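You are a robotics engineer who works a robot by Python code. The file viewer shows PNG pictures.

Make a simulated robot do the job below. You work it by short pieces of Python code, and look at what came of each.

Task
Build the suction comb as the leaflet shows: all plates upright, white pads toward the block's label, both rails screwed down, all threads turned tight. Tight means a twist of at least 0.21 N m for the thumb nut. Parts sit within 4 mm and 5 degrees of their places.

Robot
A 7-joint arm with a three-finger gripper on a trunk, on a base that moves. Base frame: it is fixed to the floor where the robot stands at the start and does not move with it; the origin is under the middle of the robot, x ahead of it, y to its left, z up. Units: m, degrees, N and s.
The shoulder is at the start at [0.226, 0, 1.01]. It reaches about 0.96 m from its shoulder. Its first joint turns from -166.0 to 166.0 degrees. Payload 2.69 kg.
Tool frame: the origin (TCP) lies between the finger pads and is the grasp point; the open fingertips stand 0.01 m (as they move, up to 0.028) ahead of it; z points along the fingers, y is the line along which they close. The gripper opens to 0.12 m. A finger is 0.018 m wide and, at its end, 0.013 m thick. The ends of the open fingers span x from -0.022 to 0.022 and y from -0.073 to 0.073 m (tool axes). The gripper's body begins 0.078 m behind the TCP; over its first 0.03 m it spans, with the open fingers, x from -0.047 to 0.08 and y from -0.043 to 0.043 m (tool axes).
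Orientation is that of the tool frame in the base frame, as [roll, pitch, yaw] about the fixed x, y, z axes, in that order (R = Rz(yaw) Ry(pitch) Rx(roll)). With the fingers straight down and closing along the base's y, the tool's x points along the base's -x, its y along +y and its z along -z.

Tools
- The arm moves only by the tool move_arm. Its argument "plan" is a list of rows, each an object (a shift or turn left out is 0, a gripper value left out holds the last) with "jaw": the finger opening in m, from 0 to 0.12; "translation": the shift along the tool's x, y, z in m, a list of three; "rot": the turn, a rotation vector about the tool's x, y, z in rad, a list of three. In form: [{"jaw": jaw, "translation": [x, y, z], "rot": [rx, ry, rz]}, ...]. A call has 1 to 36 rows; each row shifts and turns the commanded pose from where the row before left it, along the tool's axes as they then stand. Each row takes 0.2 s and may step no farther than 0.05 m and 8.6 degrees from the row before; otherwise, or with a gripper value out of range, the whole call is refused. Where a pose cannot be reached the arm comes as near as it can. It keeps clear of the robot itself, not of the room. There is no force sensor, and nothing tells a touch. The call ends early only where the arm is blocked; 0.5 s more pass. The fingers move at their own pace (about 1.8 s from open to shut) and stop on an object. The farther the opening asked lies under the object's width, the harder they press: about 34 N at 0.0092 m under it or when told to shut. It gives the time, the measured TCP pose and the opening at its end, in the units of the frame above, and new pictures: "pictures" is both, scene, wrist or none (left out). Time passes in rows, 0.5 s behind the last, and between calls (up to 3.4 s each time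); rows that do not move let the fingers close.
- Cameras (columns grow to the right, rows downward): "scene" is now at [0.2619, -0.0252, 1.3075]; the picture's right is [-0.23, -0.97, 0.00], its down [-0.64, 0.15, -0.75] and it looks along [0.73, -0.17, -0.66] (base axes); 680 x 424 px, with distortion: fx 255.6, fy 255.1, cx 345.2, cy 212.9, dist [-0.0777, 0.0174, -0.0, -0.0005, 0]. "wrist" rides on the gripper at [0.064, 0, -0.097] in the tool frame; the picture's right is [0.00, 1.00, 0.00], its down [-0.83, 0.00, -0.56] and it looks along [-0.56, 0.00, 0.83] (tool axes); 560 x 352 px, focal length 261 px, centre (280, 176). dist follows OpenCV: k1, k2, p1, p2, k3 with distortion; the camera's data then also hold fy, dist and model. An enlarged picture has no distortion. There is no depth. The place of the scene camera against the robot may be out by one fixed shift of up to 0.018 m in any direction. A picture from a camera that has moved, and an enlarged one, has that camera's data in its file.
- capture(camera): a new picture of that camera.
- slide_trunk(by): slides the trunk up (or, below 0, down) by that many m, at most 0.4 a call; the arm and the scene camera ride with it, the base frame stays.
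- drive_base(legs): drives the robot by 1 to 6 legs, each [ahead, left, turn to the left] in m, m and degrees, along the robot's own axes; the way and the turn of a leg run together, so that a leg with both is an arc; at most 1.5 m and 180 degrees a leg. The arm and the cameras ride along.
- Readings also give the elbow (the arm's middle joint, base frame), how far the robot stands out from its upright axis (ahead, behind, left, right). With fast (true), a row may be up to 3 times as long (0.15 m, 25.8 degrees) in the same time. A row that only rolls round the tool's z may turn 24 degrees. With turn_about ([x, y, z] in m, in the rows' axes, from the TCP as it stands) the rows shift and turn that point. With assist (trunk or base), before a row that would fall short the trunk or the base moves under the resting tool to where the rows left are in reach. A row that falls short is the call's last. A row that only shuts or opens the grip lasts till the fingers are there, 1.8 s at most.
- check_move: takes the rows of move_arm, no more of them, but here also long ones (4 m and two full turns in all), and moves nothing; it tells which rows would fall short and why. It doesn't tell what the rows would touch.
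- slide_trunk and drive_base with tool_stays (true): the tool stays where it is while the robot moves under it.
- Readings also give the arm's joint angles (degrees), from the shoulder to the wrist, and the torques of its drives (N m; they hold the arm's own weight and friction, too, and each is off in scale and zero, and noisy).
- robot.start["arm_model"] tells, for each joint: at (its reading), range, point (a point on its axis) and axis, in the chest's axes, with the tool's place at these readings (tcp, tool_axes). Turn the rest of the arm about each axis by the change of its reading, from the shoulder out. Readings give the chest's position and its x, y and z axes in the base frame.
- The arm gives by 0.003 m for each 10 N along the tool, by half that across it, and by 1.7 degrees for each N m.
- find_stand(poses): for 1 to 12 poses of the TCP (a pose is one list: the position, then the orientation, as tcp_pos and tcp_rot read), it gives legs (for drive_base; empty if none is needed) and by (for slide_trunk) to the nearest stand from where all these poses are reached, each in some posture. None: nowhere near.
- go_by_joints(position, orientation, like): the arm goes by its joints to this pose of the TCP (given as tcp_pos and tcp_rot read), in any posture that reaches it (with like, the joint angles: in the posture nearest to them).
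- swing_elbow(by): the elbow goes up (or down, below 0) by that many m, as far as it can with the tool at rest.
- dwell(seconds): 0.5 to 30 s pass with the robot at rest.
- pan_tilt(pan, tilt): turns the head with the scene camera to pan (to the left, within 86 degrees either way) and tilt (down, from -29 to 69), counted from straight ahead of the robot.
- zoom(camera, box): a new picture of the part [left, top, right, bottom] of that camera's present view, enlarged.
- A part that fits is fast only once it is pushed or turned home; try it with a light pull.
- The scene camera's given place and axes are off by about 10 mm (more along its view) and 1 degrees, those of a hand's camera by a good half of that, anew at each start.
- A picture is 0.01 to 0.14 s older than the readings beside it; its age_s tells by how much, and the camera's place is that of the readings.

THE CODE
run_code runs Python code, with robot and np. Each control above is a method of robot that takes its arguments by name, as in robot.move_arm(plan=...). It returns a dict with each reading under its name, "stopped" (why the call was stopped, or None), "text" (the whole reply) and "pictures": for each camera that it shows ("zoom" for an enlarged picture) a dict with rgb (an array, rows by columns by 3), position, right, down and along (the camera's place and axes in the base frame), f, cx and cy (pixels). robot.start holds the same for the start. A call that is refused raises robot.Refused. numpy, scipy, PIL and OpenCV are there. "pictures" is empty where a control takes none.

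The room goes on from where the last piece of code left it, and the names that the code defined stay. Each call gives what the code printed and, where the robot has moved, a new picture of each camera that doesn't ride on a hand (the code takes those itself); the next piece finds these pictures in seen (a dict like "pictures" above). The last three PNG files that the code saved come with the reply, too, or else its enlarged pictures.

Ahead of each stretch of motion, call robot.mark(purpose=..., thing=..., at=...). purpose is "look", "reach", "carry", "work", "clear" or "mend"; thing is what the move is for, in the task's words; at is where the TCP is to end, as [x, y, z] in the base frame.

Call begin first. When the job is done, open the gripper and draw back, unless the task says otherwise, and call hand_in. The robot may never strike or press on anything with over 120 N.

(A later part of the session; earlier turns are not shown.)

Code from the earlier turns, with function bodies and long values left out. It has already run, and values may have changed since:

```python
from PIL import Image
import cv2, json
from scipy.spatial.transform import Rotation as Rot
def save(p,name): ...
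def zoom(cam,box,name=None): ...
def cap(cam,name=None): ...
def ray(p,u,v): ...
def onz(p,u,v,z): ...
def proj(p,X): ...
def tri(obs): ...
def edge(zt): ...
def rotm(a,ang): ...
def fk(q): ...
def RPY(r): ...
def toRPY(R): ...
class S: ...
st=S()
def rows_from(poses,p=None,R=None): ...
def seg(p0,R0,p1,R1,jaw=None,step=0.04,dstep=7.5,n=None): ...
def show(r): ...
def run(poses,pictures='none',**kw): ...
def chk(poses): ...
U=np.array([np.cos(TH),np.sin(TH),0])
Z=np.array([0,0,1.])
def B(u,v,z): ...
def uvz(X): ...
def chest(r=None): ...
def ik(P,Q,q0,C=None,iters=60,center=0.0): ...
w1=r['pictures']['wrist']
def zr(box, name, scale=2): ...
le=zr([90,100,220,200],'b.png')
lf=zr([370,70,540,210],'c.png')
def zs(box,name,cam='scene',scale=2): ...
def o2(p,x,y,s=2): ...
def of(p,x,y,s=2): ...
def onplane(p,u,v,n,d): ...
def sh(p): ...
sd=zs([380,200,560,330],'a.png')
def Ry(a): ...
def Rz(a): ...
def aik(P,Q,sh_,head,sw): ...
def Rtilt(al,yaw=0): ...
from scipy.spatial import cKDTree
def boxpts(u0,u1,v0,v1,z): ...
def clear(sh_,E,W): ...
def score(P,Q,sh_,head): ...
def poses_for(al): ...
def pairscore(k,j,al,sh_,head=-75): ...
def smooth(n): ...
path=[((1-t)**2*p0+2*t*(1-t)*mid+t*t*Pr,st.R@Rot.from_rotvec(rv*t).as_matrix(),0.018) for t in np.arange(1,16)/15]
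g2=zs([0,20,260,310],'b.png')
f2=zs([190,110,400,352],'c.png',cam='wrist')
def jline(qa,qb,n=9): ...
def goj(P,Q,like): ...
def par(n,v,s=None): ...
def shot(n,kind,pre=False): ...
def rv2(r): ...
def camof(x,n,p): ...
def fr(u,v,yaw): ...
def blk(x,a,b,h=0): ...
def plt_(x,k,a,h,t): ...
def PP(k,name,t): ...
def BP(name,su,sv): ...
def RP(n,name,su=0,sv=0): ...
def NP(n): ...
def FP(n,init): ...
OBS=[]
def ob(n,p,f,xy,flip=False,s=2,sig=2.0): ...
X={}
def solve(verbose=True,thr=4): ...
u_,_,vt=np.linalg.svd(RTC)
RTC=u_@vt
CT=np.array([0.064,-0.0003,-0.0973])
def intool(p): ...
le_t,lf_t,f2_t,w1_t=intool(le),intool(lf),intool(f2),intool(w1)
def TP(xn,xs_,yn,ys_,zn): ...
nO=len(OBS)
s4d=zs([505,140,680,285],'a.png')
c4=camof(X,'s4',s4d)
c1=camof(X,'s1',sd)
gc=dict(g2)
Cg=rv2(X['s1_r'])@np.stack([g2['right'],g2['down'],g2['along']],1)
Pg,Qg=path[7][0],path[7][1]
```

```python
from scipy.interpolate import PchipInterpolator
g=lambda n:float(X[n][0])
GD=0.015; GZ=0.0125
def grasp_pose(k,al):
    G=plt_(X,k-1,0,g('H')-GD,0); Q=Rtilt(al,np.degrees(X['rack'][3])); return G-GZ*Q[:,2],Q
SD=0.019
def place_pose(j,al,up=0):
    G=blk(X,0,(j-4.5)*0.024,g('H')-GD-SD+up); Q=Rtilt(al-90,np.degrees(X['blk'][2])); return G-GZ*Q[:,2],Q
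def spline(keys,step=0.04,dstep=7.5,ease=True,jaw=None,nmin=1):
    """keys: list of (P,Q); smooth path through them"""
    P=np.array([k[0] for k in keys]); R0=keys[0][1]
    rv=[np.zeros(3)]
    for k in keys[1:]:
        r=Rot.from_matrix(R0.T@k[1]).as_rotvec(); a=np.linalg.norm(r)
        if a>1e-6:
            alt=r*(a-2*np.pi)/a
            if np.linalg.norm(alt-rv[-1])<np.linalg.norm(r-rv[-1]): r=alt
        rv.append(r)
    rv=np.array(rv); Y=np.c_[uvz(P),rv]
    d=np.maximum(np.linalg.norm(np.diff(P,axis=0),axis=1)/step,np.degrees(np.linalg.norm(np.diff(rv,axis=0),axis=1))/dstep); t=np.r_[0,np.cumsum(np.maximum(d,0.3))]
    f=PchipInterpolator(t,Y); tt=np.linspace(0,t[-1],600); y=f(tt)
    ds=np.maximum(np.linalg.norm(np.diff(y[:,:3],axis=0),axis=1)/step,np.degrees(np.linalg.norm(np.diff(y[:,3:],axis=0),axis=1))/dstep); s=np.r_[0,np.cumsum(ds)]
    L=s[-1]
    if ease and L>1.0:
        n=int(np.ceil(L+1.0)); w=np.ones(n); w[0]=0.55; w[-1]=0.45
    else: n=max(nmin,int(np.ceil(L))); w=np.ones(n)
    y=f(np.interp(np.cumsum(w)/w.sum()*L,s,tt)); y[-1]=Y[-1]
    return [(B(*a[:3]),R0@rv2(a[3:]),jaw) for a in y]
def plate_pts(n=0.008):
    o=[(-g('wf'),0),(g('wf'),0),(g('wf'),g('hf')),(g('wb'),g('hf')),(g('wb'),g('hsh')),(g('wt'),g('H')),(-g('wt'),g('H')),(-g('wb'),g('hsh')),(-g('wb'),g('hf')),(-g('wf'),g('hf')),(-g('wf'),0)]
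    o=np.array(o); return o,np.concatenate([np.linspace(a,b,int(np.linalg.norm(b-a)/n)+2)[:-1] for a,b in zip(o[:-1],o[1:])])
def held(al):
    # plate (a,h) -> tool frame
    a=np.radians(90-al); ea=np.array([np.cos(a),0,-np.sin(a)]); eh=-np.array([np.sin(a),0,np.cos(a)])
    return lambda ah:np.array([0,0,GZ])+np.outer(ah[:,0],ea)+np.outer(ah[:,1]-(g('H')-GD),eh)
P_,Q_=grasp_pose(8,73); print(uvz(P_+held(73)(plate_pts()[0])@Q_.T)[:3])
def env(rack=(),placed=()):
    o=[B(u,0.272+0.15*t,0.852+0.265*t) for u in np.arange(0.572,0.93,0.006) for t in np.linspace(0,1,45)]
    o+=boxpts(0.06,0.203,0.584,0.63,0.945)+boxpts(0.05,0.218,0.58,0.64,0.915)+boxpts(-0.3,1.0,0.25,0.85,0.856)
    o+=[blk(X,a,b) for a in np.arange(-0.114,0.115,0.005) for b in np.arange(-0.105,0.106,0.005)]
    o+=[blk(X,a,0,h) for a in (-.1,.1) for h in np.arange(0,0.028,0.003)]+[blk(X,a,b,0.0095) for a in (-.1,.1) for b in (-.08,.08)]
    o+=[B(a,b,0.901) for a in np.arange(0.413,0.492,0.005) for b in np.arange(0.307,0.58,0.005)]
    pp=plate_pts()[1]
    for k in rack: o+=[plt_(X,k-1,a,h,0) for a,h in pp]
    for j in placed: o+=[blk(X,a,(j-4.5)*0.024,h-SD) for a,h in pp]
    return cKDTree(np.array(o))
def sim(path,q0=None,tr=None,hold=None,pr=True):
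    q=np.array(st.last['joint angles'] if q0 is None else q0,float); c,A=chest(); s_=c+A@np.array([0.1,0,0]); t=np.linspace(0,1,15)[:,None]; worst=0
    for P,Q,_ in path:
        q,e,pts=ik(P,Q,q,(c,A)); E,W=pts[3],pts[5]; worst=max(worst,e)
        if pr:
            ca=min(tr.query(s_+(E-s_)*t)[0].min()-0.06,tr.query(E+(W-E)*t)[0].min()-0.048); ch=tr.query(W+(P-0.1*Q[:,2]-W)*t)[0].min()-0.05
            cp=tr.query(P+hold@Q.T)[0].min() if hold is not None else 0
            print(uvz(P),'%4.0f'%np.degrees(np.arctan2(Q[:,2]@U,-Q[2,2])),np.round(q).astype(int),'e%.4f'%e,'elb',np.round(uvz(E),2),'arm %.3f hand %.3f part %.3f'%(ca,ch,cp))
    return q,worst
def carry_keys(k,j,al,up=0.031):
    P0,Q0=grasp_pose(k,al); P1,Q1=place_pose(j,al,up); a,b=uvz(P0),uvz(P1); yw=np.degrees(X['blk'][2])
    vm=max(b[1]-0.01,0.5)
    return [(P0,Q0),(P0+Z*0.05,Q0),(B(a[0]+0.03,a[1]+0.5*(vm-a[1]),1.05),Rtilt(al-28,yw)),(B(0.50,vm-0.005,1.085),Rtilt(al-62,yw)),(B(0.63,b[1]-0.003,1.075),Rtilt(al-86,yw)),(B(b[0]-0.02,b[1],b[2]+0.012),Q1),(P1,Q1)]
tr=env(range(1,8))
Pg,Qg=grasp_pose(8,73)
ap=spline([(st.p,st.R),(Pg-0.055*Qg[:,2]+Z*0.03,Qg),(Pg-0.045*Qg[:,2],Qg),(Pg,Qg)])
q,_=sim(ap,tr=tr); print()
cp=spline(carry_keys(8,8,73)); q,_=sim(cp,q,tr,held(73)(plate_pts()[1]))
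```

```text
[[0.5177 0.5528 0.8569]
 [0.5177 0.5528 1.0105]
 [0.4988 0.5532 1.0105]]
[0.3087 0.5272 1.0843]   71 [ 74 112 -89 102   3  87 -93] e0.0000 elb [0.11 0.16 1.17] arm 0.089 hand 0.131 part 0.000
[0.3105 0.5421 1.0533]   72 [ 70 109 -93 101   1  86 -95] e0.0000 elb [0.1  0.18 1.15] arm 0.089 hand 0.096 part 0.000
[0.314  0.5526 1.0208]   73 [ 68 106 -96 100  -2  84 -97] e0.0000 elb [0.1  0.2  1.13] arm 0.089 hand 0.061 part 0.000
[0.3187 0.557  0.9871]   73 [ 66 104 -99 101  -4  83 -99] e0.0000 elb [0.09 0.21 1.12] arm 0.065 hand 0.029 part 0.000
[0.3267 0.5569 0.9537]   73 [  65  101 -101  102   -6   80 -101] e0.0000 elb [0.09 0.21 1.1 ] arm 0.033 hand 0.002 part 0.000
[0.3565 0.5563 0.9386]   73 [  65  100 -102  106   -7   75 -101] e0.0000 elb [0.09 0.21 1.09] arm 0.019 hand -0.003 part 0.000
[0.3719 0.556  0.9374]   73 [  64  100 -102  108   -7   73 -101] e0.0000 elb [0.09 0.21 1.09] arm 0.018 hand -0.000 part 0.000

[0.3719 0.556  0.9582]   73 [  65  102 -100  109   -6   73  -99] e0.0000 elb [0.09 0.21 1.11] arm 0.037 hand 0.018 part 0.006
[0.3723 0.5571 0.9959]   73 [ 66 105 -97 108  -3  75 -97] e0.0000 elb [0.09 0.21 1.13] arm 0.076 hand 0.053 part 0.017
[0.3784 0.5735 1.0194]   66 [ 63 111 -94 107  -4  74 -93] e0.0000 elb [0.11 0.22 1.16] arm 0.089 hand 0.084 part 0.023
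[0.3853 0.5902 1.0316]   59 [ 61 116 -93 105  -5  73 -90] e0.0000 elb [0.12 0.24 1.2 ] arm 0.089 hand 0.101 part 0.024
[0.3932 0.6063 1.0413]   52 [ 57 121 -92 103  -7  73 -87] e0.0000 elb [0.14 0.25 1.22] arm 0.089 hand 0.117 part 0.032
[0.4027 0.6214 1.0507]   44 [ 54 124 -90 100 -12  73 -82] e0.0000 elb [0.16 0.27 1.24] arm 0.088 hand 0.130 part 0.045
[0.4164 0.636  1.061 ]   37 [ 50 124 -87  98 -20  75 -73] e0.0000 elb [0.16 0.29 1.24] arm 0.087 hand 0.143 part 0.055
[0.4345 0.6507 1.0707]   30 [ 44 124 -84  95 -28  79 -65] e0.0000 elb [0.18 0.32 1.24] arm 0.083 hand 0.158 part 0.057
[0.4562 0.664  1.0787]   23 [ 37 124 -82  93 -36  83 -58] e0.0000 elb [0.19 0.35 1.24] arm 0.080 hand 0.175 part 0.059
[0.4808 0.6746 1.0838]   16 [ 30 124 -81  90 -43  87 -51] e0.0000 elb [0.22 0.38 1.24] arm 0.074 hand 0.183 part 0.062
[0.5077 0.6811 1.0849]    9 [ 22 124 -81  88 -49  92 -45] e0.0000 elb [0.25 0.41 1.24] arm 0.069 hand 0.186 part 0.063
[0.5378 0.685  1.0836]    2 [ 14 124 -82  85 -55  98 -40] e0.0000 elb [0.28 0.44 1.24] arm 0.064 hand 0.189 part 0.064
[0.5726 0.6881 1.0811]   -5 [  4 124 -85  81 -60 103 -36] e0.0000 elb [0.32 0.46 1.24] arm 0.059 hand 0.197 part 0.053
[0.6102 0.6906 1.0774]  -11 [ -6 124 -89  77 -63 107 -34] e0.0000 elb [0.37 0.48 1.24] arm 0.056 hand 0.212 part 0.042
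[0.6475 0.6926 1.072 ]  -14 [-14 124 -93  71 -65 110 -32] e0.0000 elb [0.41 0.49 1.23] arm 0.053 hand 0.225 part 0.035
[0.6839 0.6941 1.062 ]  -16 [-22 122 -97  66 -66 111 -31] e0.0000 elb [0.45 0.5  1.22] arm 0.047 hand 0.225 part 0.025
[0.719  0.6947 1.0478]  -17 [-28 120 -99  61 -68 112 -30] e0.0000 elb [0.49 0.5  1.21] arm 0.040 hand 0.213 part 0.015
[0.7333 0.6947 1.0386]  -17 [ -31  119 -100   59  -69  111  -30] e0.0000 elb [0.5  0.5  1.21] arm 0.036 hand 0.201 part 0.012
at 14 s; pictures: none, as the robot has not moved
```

```python
Pg,Qg=grasp_pose(8,73)
robot.mark(purpose='reach',thing='first plate',at=Pg.tolist())
ap=spline([(st.p,st.R),(Pg-0.058*Qg[:,2]+Z*0.035,Qg),(Pg-0.045*Qg[:,2],Qg)])
chk(ap); r=run(ap,pictures='wrist'); w5=r['pictures']['wrist']
def camtool(p):
    C=np.stack([p['right'],p['down'],p['along']],1); u_,_,vt=np.linalg.svd(C); R=u_@vt@RTC.T; return np.array(p['position'])-R@CT,R
Pc,Rc=camtool(w5); print('cam-derived err',(Pc-st.p)*1000,np.degrees(Rot.from_matrix(Rc@st.R.T).as_rotvec()))
shot('w5','w'); X['w5_t']=np.zeros(3); X['w5_r']=np.zeros(3)
def overlay(p,cam,lines,name,s=2,pts=()):
    im=cv2.resize(p['rgb'],None,fx=s,fy=s,interpolation=cv2.INTER_CUBIC)
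    for L_,col in lines:
        L_=np.array(L_); ok=(L_-cam['position'])@cam['along']>0.01
        if ok.all(): cv2.polylines(im,[np.round((proj(cam,L_)*s-0.5)*16).astype(np.int32)],False,col,1,cv2.LINE_AA,4)
    for P,col in pts: cv2.circle(im,tuple(np.round((proj(cam,P)[0]*s-0.5)*16).astype(int)),40,col,1,cv2.LINE_AA,4)
    Image.fromarray(im).save(name)
def rack_lines(ks): return [([plt_(X,k-1,a,h,t) for a,h in plate_pts()[0]],(255,0,0) if t<0 else (255,255,0)) for k in ks for t in (-1,1)]
w5a=zoom('wrist',[170,0,410,151]); w5b=zoom('wrist',[170,100,410,251]); 
overlay(w5a,camof(X,'w5',w5a),rack_lines([6,7,8]),'a.png'); overlay(w5b,camof(X,'w5',w5b),rack_lines([6,7,8]),'b.png'); save(w5,'c.png')
```

```text
every row is in reach
t 15.6 pos [0.611, -0.2154, 0.9502] rot [-179.9, -73.0, 41.2] w 0.0181 stop None
  q [65.8, 98.0, -98.8, 102.3, -9.6, 80.2, -97.8] tau [0.17, 15.33, 11.25, -0.91, 1.56, 0.12, -0.13] elb [0.1975, -0.1025, 1.0806] chest [0.4393, 0.2396, 1.0347]
  err mm [ 1.1 -0.2 -0.3] deg [0.02 0.02 0.07]
cam-derived err [ 1.4215 -0.0291  1.7641] [ 0.1577  0.102  -0.0579]
at 16 s; pictures: scene, a.png, b.png, c.png
```

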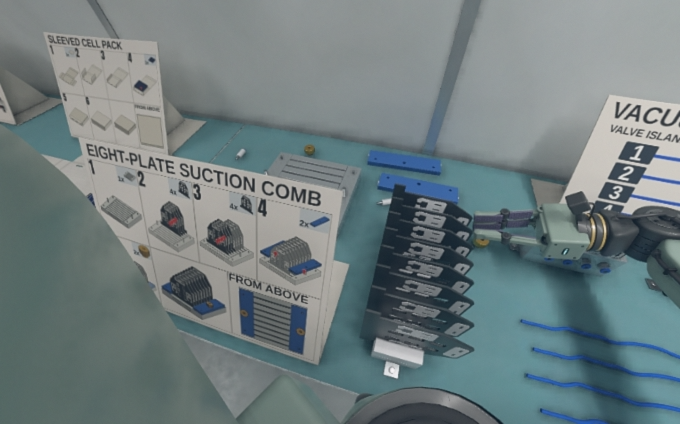

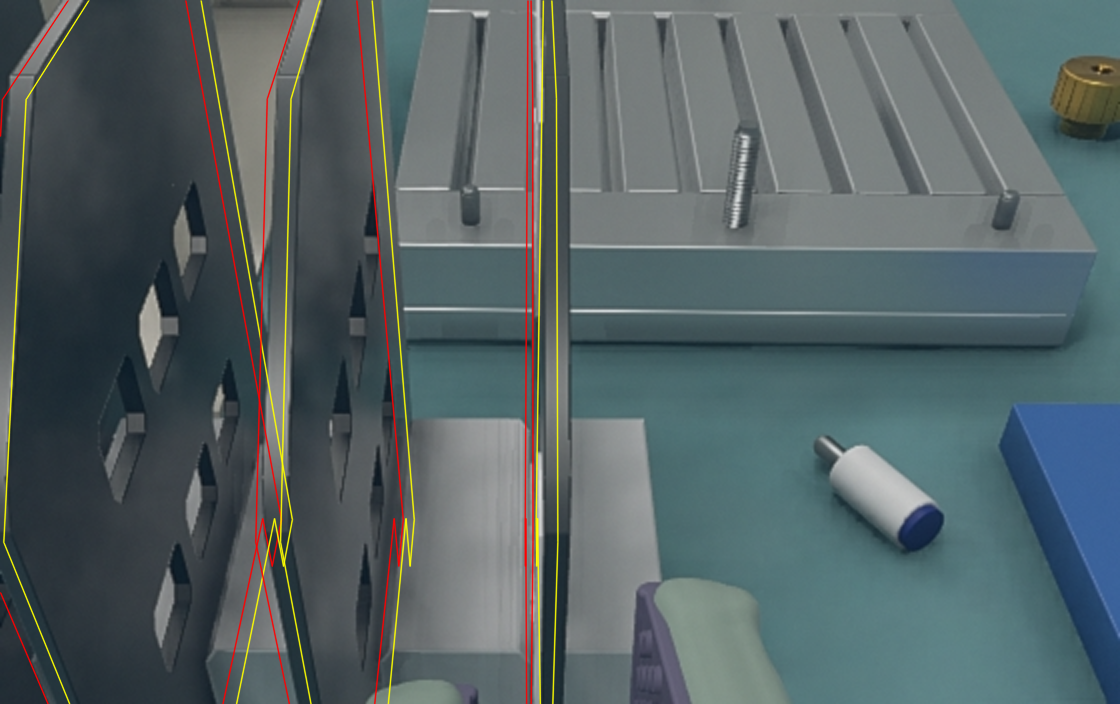

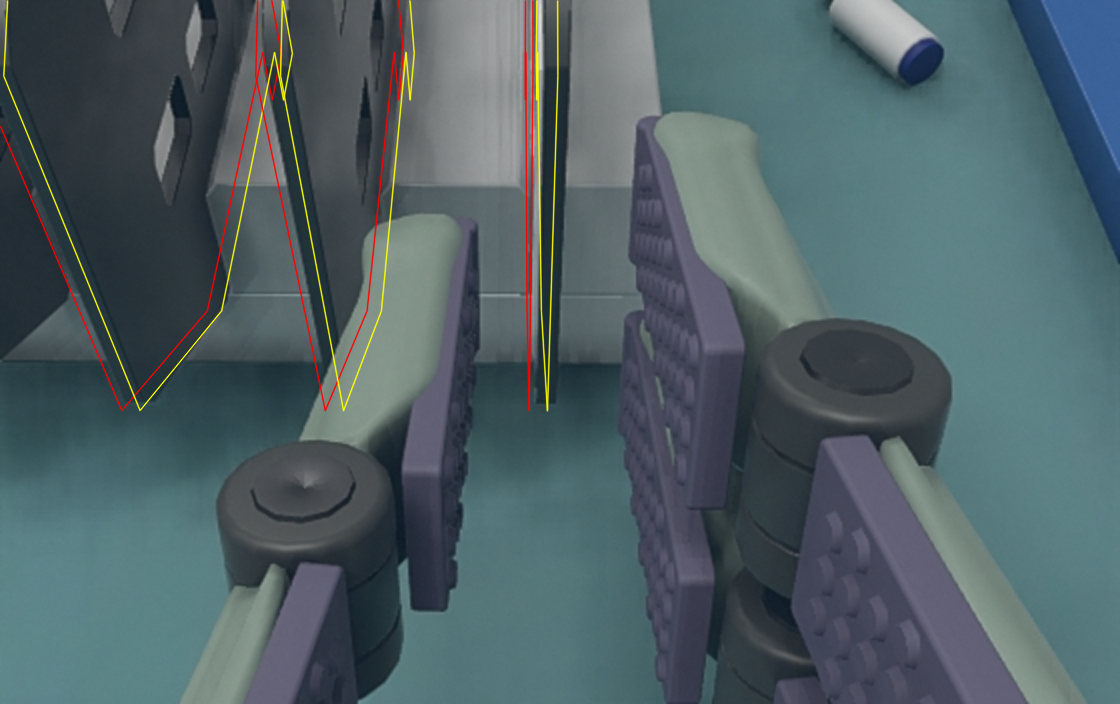

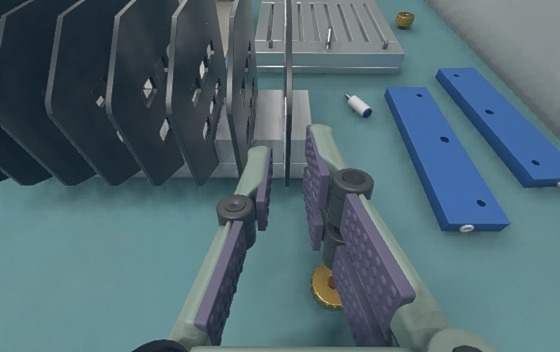

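```python
def fused(p,r=None):
    """hand-camera picture with its pose fused from command, reading and camera data"""
    r=r or st.last; Pc,Rc=camtool(p); Pm=np.array(r['tcp_pos']); Rm=RPY(r['tcp_rot'])
    P=(Pc+Pm+st.p)/3; R=Rot.from_matrix([Rc,Rm,st.R]).mean().as_matrix()
    q=dict(p); q['position']=P+R@CT; q['right'],q['down'],q['along']=(R@RTC).T; q['tcp']=(P,R); return q
w5a,w5b=fused(w5a),fused(w5b); w5c=fused(zs([335,40,560,240],'a.png',cam='wrist'))
par('w4_t',[0,0,0],0.0009); par('w5_t',[0,0,0],0.0006); par('w5_r',[0,0,0],0.002); par('w1_t',[0,0,0],0.0009); par('w2_t',[0,0,0],0.0009)
for f,xy in [(PP(7,'S',0),(289,75)),(PP(6,'S',0),(23,76)),(BP('c',-1,-1),(398,246)),(BP('c',-1,1),(1097,252)),(BP('seam',-1,-1),(398,190)),(BP('seam',-1,1),(1062,194)),(BP('seam',1,-1),(428,11)),(BP('seam',1,1),(960,14)),(BP('pin',-1,-1),(470,188)),(BP('pin',-1,1),(1010,194)),(BP('stud',-1,0),(747,127)),(BP('cb',-1,1),(1064,345)),(NP('nutB'),(1101,69)),(PP(8,'S',0),(555,75)),(RP('railA','c',1,-1),(1016,405))]: ob('w5',w5a,f,xy,sig=2.5)
for f,xy in [(PP(8,'t',0),(547,404)),(PP(6,'t',0),(135,398))]: ob('w5',w5b,f,xy,sig=3)
solve(verbose=False)
for n in ['he_t','he_r','zt','blk','bz','rack','w5_t','w5_r','w4_t','w4_r','H','hsh','wt','SL','BW']: print(n,X[n])
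ct=camof(X,'tool',intool(w5a)); cb=camof(X,'tool',intool(w5b)); cw=camof(X,'w5',w5a)
for nm,cam,xy,P in [('S',ct,(555,75),PP(8,'S',0)(X)),('T',ct,(557,515),PP(8,'T',0)(X)),('t',cb,(547,404),PP(8,'t',0)(X))]:
    o,d=ray(*o2(cam,*xy)); print(nm,o+d*np.linalg.norm(P-cw['position']))
print('new grasp - old',uvz(grasp_pose(8,73)[0]-Pg))
overlay(w5a,camof(X,'w5',w5a),rack_lines([6,7,8]),'b.png')
```

```text
rms 0.5678332571590737
out 215 w5 [398. 246.] [-11.3379  -1.9308]
he_t [-0.0038 -0.0082 -0.0097]
he_r [-0.0019 -0.0057 -0.    ]
zt [0.8506]
blk [0.7294 0.6114 0.0055]
bz [0.8807]
rack [0.5131 0.3296 0.9339 0.0214]
w5_t [-0.0002  0.0001 -0.0004]
w5_r [ 0.0006 -0.0005  0.0006]
w4_t [ 0.0004 -0.0002  0.0005]
w4_r [-0.0007  0.0003 -0.0011]
H [0.1489]
hsh [0.1022]
wt [0.0326]
SL [0.0787]
BW [0.1047]
S [ 0.0689 -0.      0.0693]
T [0.0276 0.0002 0.0337]
t [-0.0361  0.0005  0.0521]
new grasp - old [0.0002 0.0006 0.0002]
at 16 s; pictures: a.png, b.png
```

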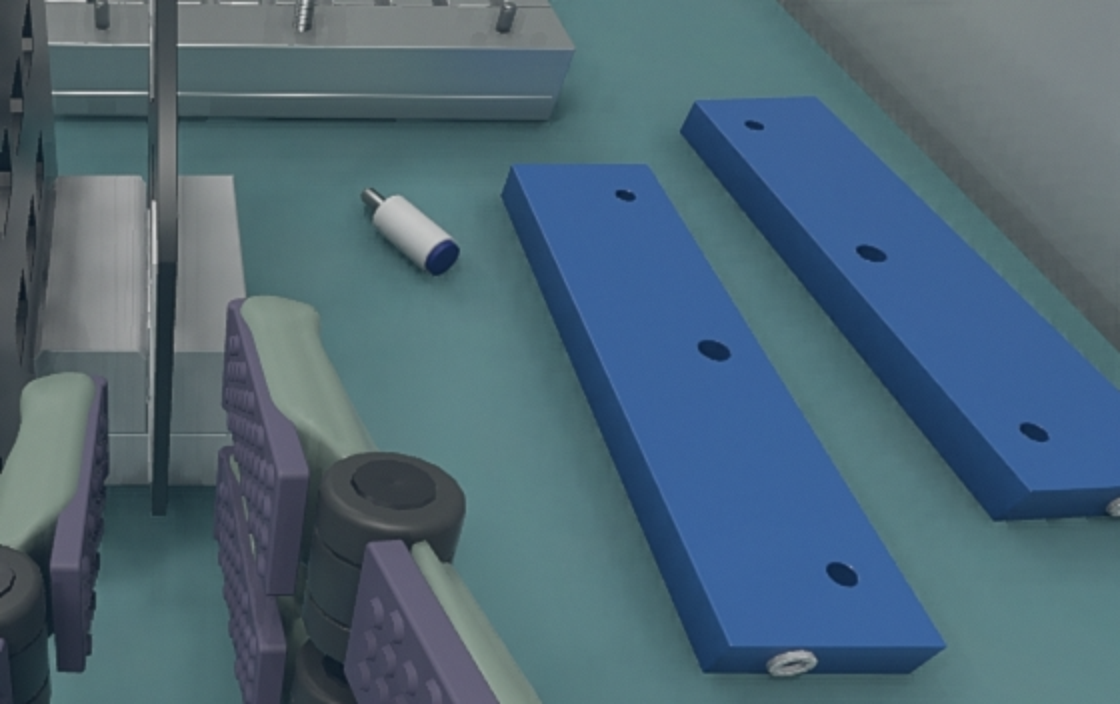

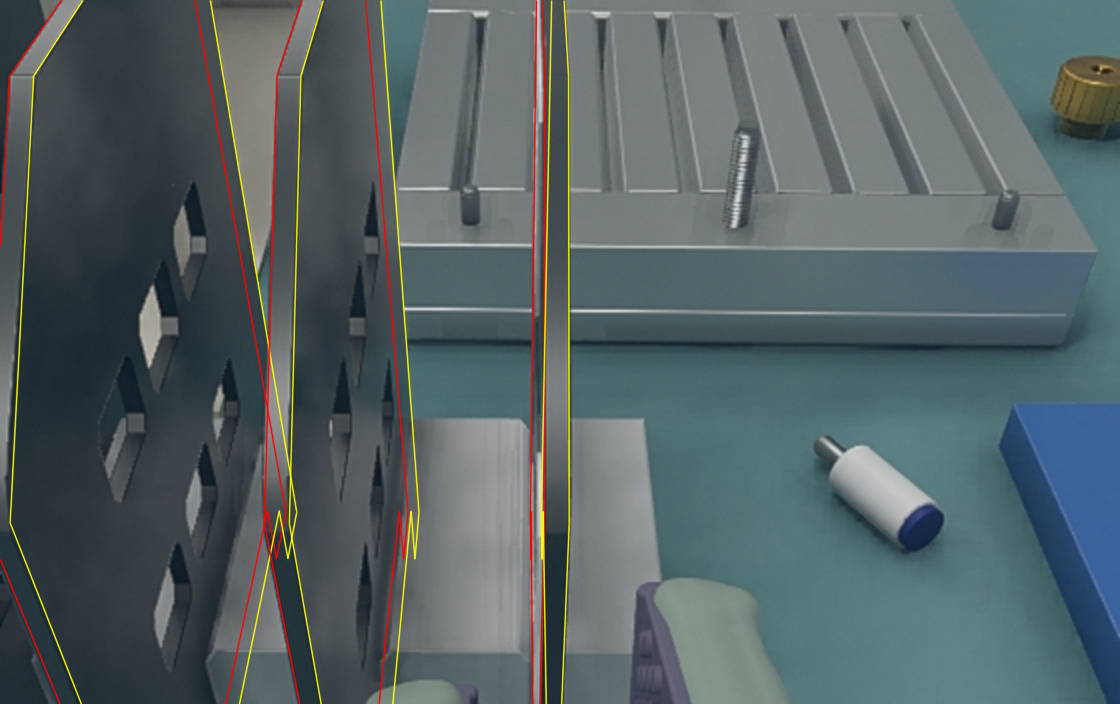

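```python
del OBS[215]
Pg=Pg+B(0.0002,0.0003,0.0002)
ap=spline([(st.p,st.R),(Pg,Qg)],step=0.025)+[(Pg,Qg,0.0)]
r=run(ap,pictures='wrist'); w6=fused(r['pictures']['wrist']); save(w6,'c.png')
w6a=fused(zoom('wrist',[170,0,410,151])); w6b=fused(zoom('wrist',[170,100,410,251]))
shot('w6','w'); X['w6_t']=np.zeros(3); X['w6_r']=np.zeros(3)
overlay(w6a,camof(X,'w6',w6a),rack_lines([7,8]),'a.png'); overlay(w6b,camof(X,'w6',w6b),[],'b.png')
```

```text
t 18.1 pos [0.6434, -0.1866, 0.9374] rot [-179.8, -72.9, 41.1] w 0.0032 stop None
  q [65.0, 96.9, -99.7, 108.4, -11.1, 73.0, -96.9] tau [-0.46, 13.39, 9.31, -0.81, 1.01, 0.19, -0.19] elb [0.2001, -0.1084, 1.0771] chest [0.4385, 0.2389, 1.0374]
  err mm [ 0.8  0.4 -0.2] deg [-0.02  0.11  0.06]
at 18 s; pictures: scene, c.png, a.png, b.png
```

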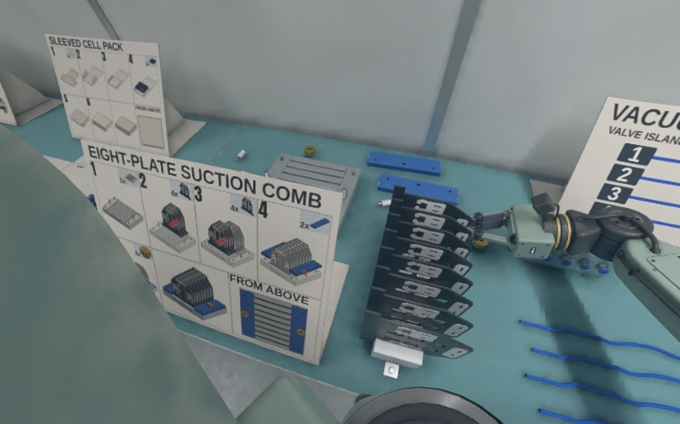

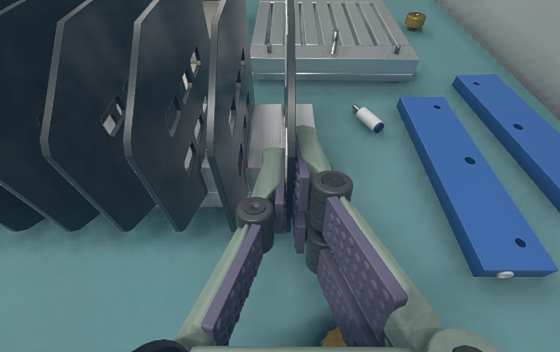

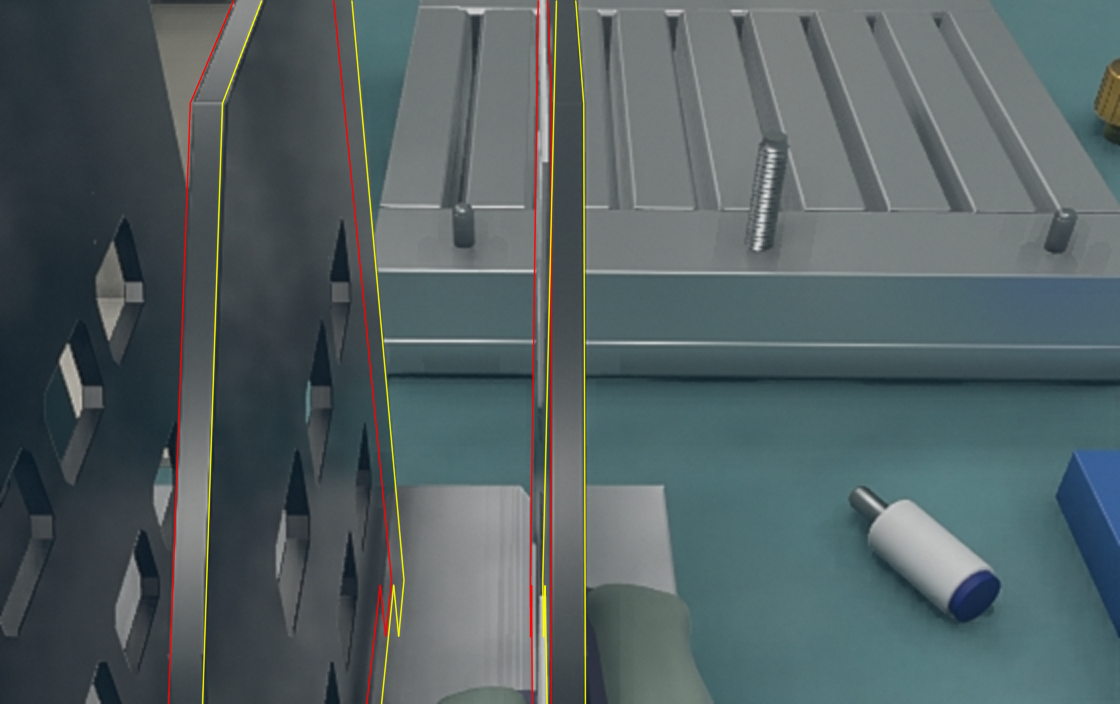

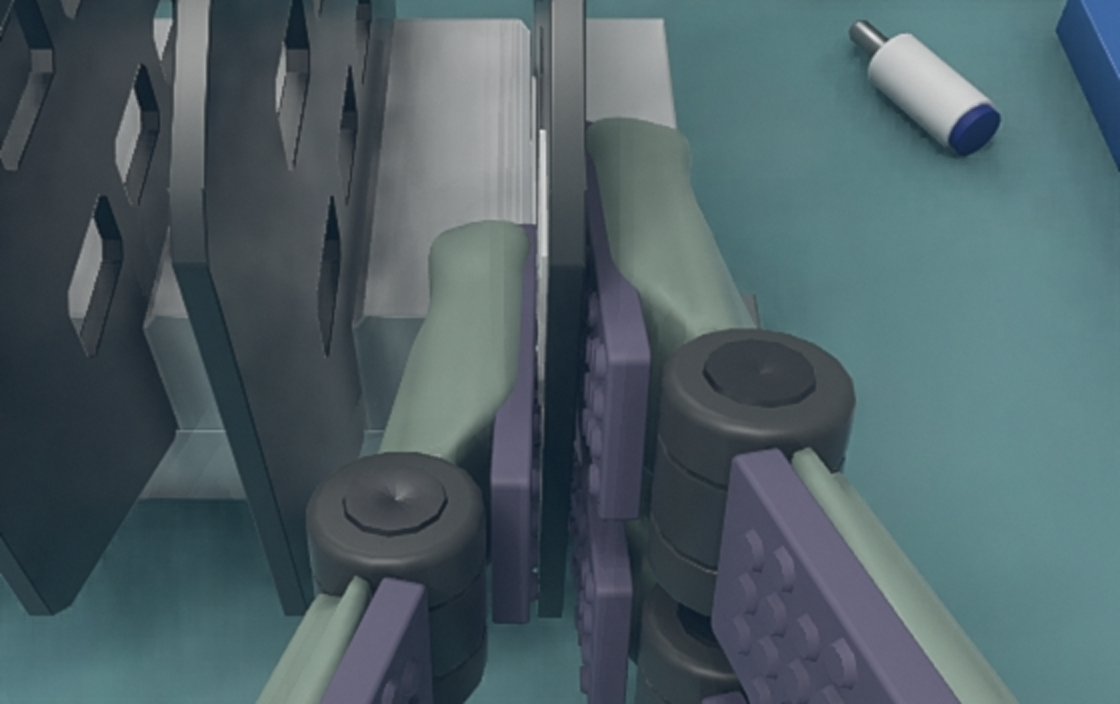

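```python
keys=carry_keys(8,8,73,up=0.029); keys[0]=(st.p,st.R); keys[1]=(st.p+Z*0.05,st.R)
cp=spline(keys,step=0.038,dstep=7)
robot.mark(purpose='carry',thing='first plate',at=place_pose(8,73)[0].tolist())
c_=chk(cp)
if 'every row' in c_['text']:
    r=run(cp,pictures='both'); w7=fused(r['pictures']['wrist']); s7=r['pictures']['scene']
    w7a=fused(zoom('wrist',[170,0,410,151])); w7b=fused(zoom('wrist',[170,100,410,251]))
    shot('w7','w'); X['w7_t']=np.zeros(3); X['w7_r']=np.zeros(3)
    def block_lines():
        L=[([blk(X,a*g('BL'),b*g('BW')) for a,b in [(-1,-1),(-1,1),(1,1),(1,-1),(-1,-1)]],(0,255,0))]
        for j in range(1,9):
            c=(j-4.5)*0.024; L.append(([blk(X,a*g('SL'),c+b*0.002) for a,b in [(-1,-1),(-1,1),(0.3,1),(0.3,-1),(-1,-1)]],(255,0,0)))
        return L
    overlay(w7a,camof(X,'w7',w7a),block_lines(),'a.png'); overlay(w7b,camof(X,'w7',w7b),[],'b.png'); save(w7,'c.png')
```

```text
every row is in reach
t 22.3 pos [1.0094, -0.061, 1.0352] rot [-179.9, 17.1, 40.3] w 0.0032 stop None
  q [-30.5, 116.8, -97.1, 59.2, -71.6, 112.9, -29.2] tau [0.81, 20.92, 7.86, -3.59, -0.16, 0.42, -0.11] elb [0.7092, -0.0694, 1.1943] chest [0.439, 0.2395, 1.0373]
  err mm [ 0.5  0.2 -1.3] deg [ 0.01  0.14 -0.05]
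at 22 s; pictures: scene, a.png, b.png, c.png
```

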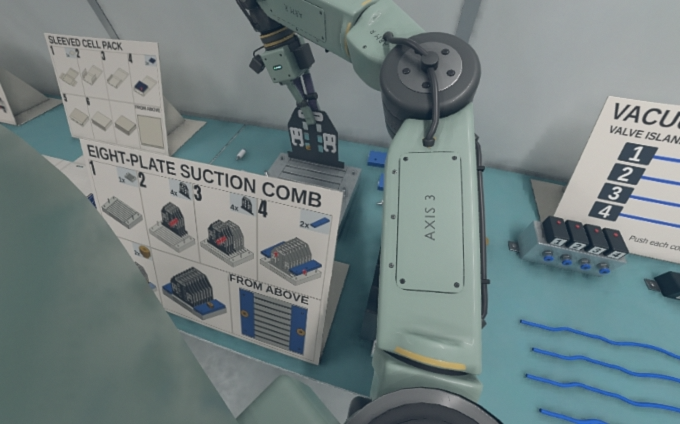

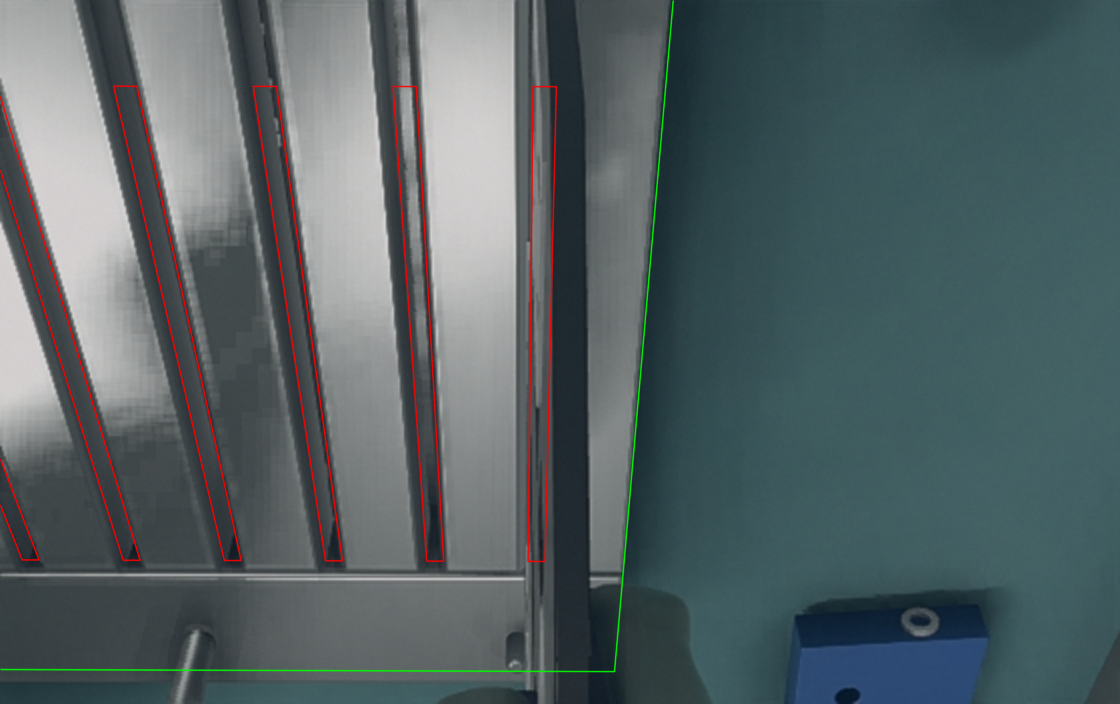

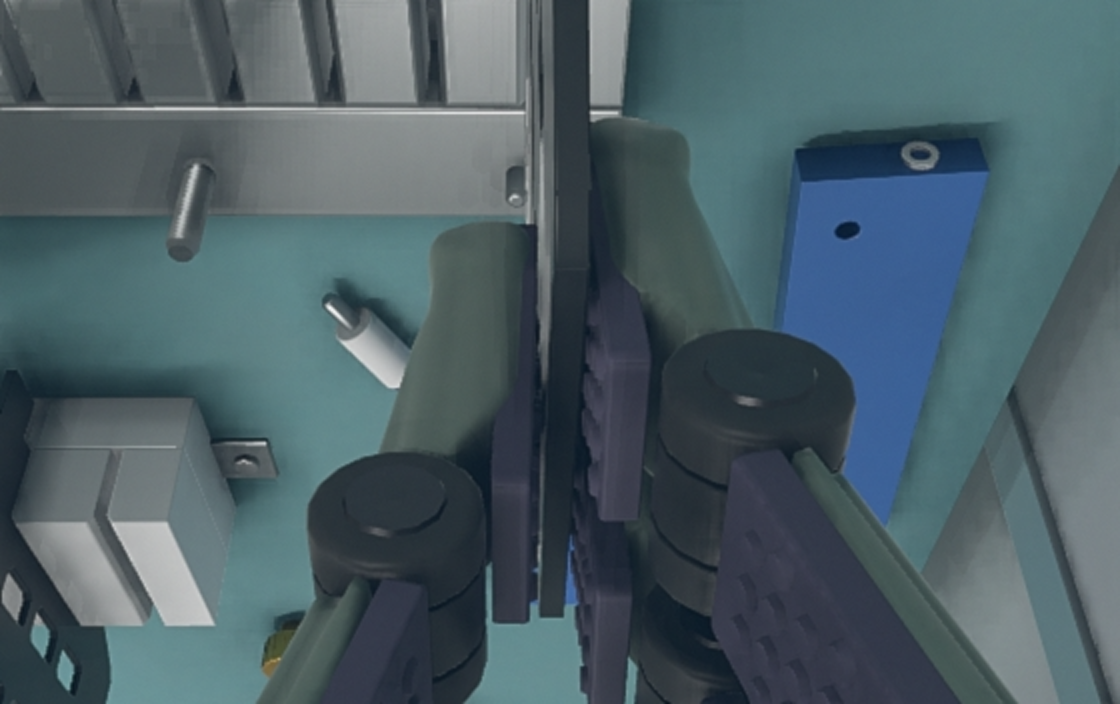

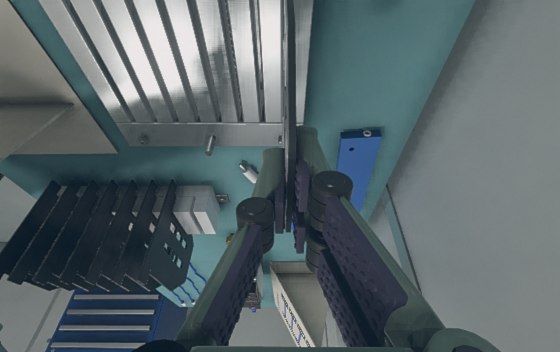

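```python
s7a=zs([268,105,368,190],'a.png'); w7c=fused(zs([225,0,320,75],'b.png',cam='wrist')); w7d=fused(zs([190,85,310,160],'c.png',cam='wrist'))
```

```text
at 22 s; pictures: a.png, b.png, c.png
```

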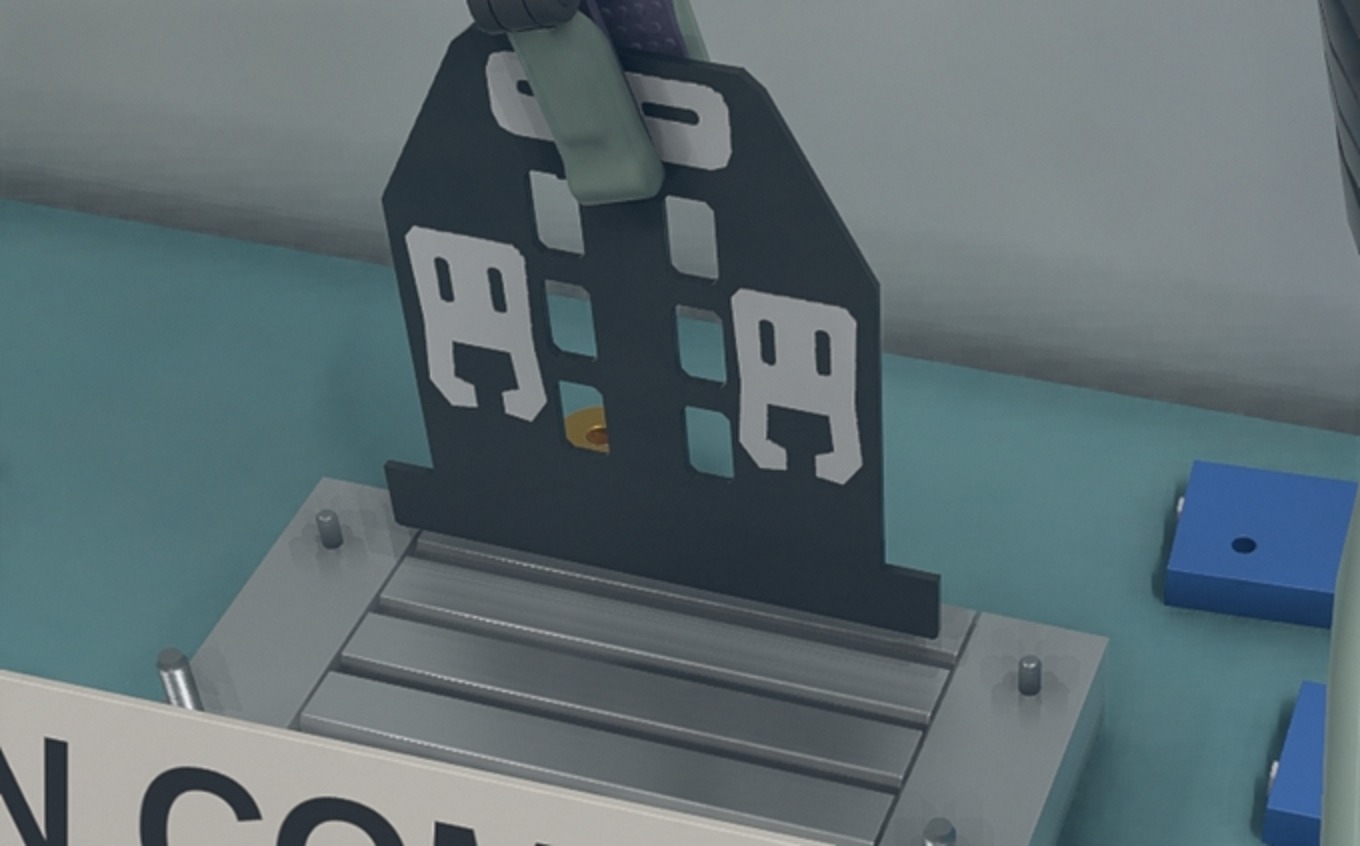

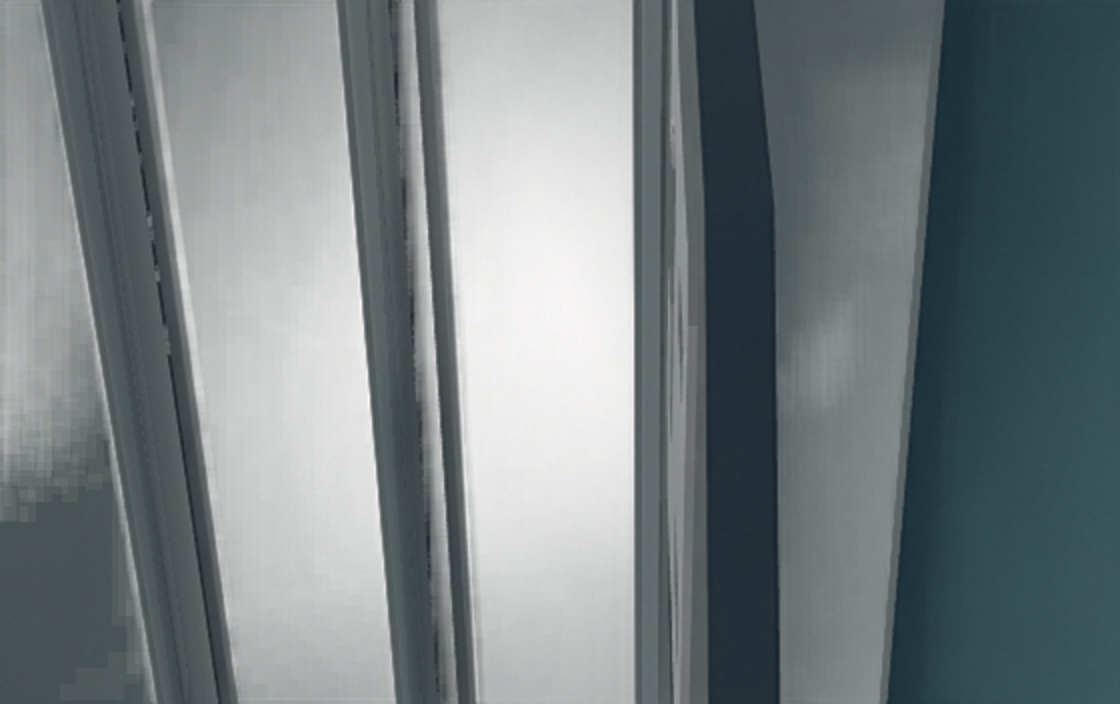

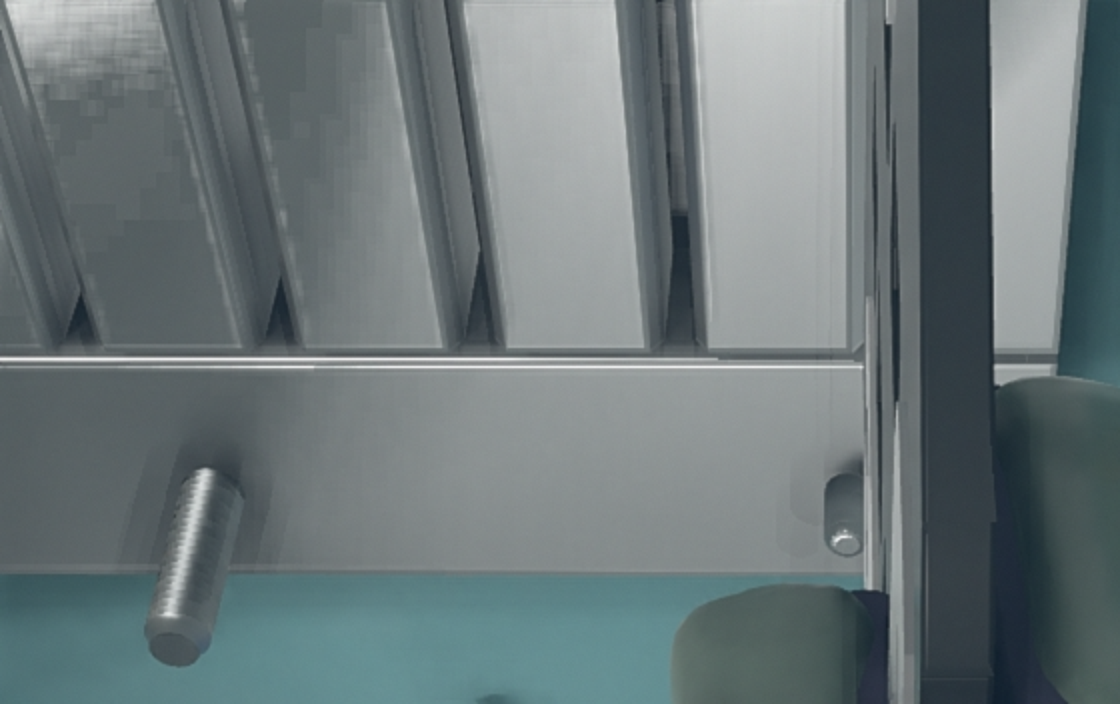

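```python
par('w7_t',[0,0,0],0.0008); par('w7_r',[0,0,0],0.002); shot('s7','s'); par('mw',0.004)
par('hp7',[0,0,0],0.003); par('hr7',[0,0,0],0.01)
Pw7,Rw7=w7['tcp']
def HP(name,t,al=73):
    def f(x):
        gg=lambda n:x[n][0]
        a,h={'E0':(gg('wf'),0),'E1':(gg('wf'),gg('hf')),'E2':(gg('wb'),gg('hf')),'S':(gg('wb'),gg('hsh')),'T':(gg('wt'),gg('H'))}[name.upper()]
        if name.islower(): a=-a
        return Pw7+Rw7@np.array([0,0,GZ])+x['hp7']+rv2(x['hr7'])@Rw7@(held(al)(np.array([[a,h]]))[0]-np.array([0,0,GZ])+np.array([0,t*gg('T')/2,0]))
    return f
nO=len(OBS)
for f,xy in [(BP('c',1,1),(324,477)),(BP('c',-1,1),(1108,638)),(BP('seam',-1,1),(978,612)),(BP('pin',1,1),(326,516)),(BP('pin',-1,1),(1031,662)),(BP('stud',1,0),(171,657)),(BP('stud',-1,0),(938,828)),(RP('railB','h',1),(1243,545)),(RP('railB','c',1,1),(1194,461)),(RP('railB','c',1,-1),(1168,571)),(RP('railA','c',1,1),(1303,682)),(HP('E0',-1),(395,523)),(HP('E1',-1),(385,464)),(HP('e0',-1),(937,639)),(HP('e1',-1),(938,578)),(HP('e2',-1),(884,567)),(HP('S',-1),(382,199)),(HP('s',-1),(877,287))]: ob('s7',s7a,f,xy)
def MP(j,side,su=-1): return lambda x:blk(x,su*x['SL'][0],(j-4.5)*0.024+side*x['mw'][0])
for f,xy in [(BP('stud',-1,0),(175,648)),(BP('pin',-1,1),(845,542)),(BP('seam',-1,1),(1057,357)),(MP(7,-1),(649,354)),(MP(7,1),(707,354)),(MP(6,-1),(447,354)),(MP(6,1),(508,354)),(MP(5,-1),(246,354)),(MP(5,1),(306,354)),(MP(8,-1),(849,354))]: ob('w7',w7d,f,xy,sig=3)
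def ML(nm,j,side):
    par(nm,0.0); return lambda x:blk(x,x[nm][0],(j-4.5)*0.024+side*x['mw'][0])
for i,(j,s_,xy) in enumerate([(7,-1,(338,0)),(7,1,(436,0)),(8,-1,(633,0)),(6,-1,(42,0)),(6,1,(134,0))]): ob('w7',w7c,ML('ml%d'%i,j,s_),xy,sig=3)
for f,xy in [(HP('S',-1),(705,205)),(HP('S',1),(773,205))]: ob('w7',w7c,f,xy,sig=4)
for f,xy in [(HP('t',-1),(541,617)),(HP('t',1),(562,617)),(RP('railB','h',1),(847,230)),(RP('railB','c',1,-1),(799,181)),(RP('railB','c',1,1),(989,170))]: ob('w7',w7b,f,xy,sig=2)
solve(verbose=False)
for n in ['he_t','he_r','zt','blk','bz','rack','w7_t','w7_r','hp7','hr7','H','wf','SL','mw']: print(n,X[n])
o,uu,vv=fr(*X['blk'])
for nm in ('E0','e0'):
    d=HP(nm,0)(X)-blk(X,0,3.5*0.024); print(nm,'along %.4f across %.4f up %.4f'%(d@uu,d@vv,d[2]))
```

```text
rms 0.5311110237650855
he_t [-0.0038 -0.0081 -0.0114]
he_r [-0.0018 -0.0067 -0.0002]
zt [0.8521]
blk [0.7281 0.6105 0.0071]
bz [0.8823]
rack [0.5116 0.3291 0.9351 0.0229]
w7_t [ 0.0003  0.0001 -0.0002]
w7_r [-0.0008 -0.0005 -0.0012]
hp7 [0.0013 0.0008 0.0018]
hr7 [0.0024 0.0003 0.0002]
H [0.1489]
wf [0.0771]
SL [0.0787]
mw [0.0037]
E0 along 0.0803 across 0.0010 up 0.0091
e0 along -0.0739 across 0.0006 up 0.0089
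at 22 s; pictures: none, as the robot has not moved
```

```python
P0,Q0=st.p.copy(),st.R.copy(); dl=-0.0032*uu-0.0007*vv
pth=[(P0+dl*0.8-Z*0.002,Q0,None),(P0+dl-Z*0.006,Q0,None),(P0+dl-Z*0.012,Q0,None),(P0+dl-Z*0.020,Q0,None),(P0+dl-Z*0.027,Q0,None),(P0+dl-Z*0.031,Q0,None)]
r=run(pth,pictures='wrist'); w8=fused(r['pictures']['wrist']); print((camtool(r['pictures']['wrist'])[0]-st.p)*1000)
s8a=zs([268,105,368,190],'a.png'); w8a=fused(zs([170,0,410,151],'b.png',cam='wrist')); w8b=fused(zs([170,100,410,251],'c.png',cam='wrist'))
```

```text
t 23.9 pos [1.0064, -0.0606, 1.0054] rot [180.0, 17.1, 40.3] w 0.0032 stop None
  q [-28.4, 115.1, -97.3, 64.0, -71.9, 110.1, -26.7] tau [0.36, 18.01, 7.33, -2.96, -0.01, 0.12, -0.14] elb [0.7063, -0.0798, 1.1855] chest [0.4387, 0.2396, 1.0374]
  err mm [ 0.4  2.1 -0.1] deg [-0.06  0.08 -0.02]
[-0.7781  1.1557 -0.0304]
at 24 s; pictures: scene, a.png, b.png, c.png
```

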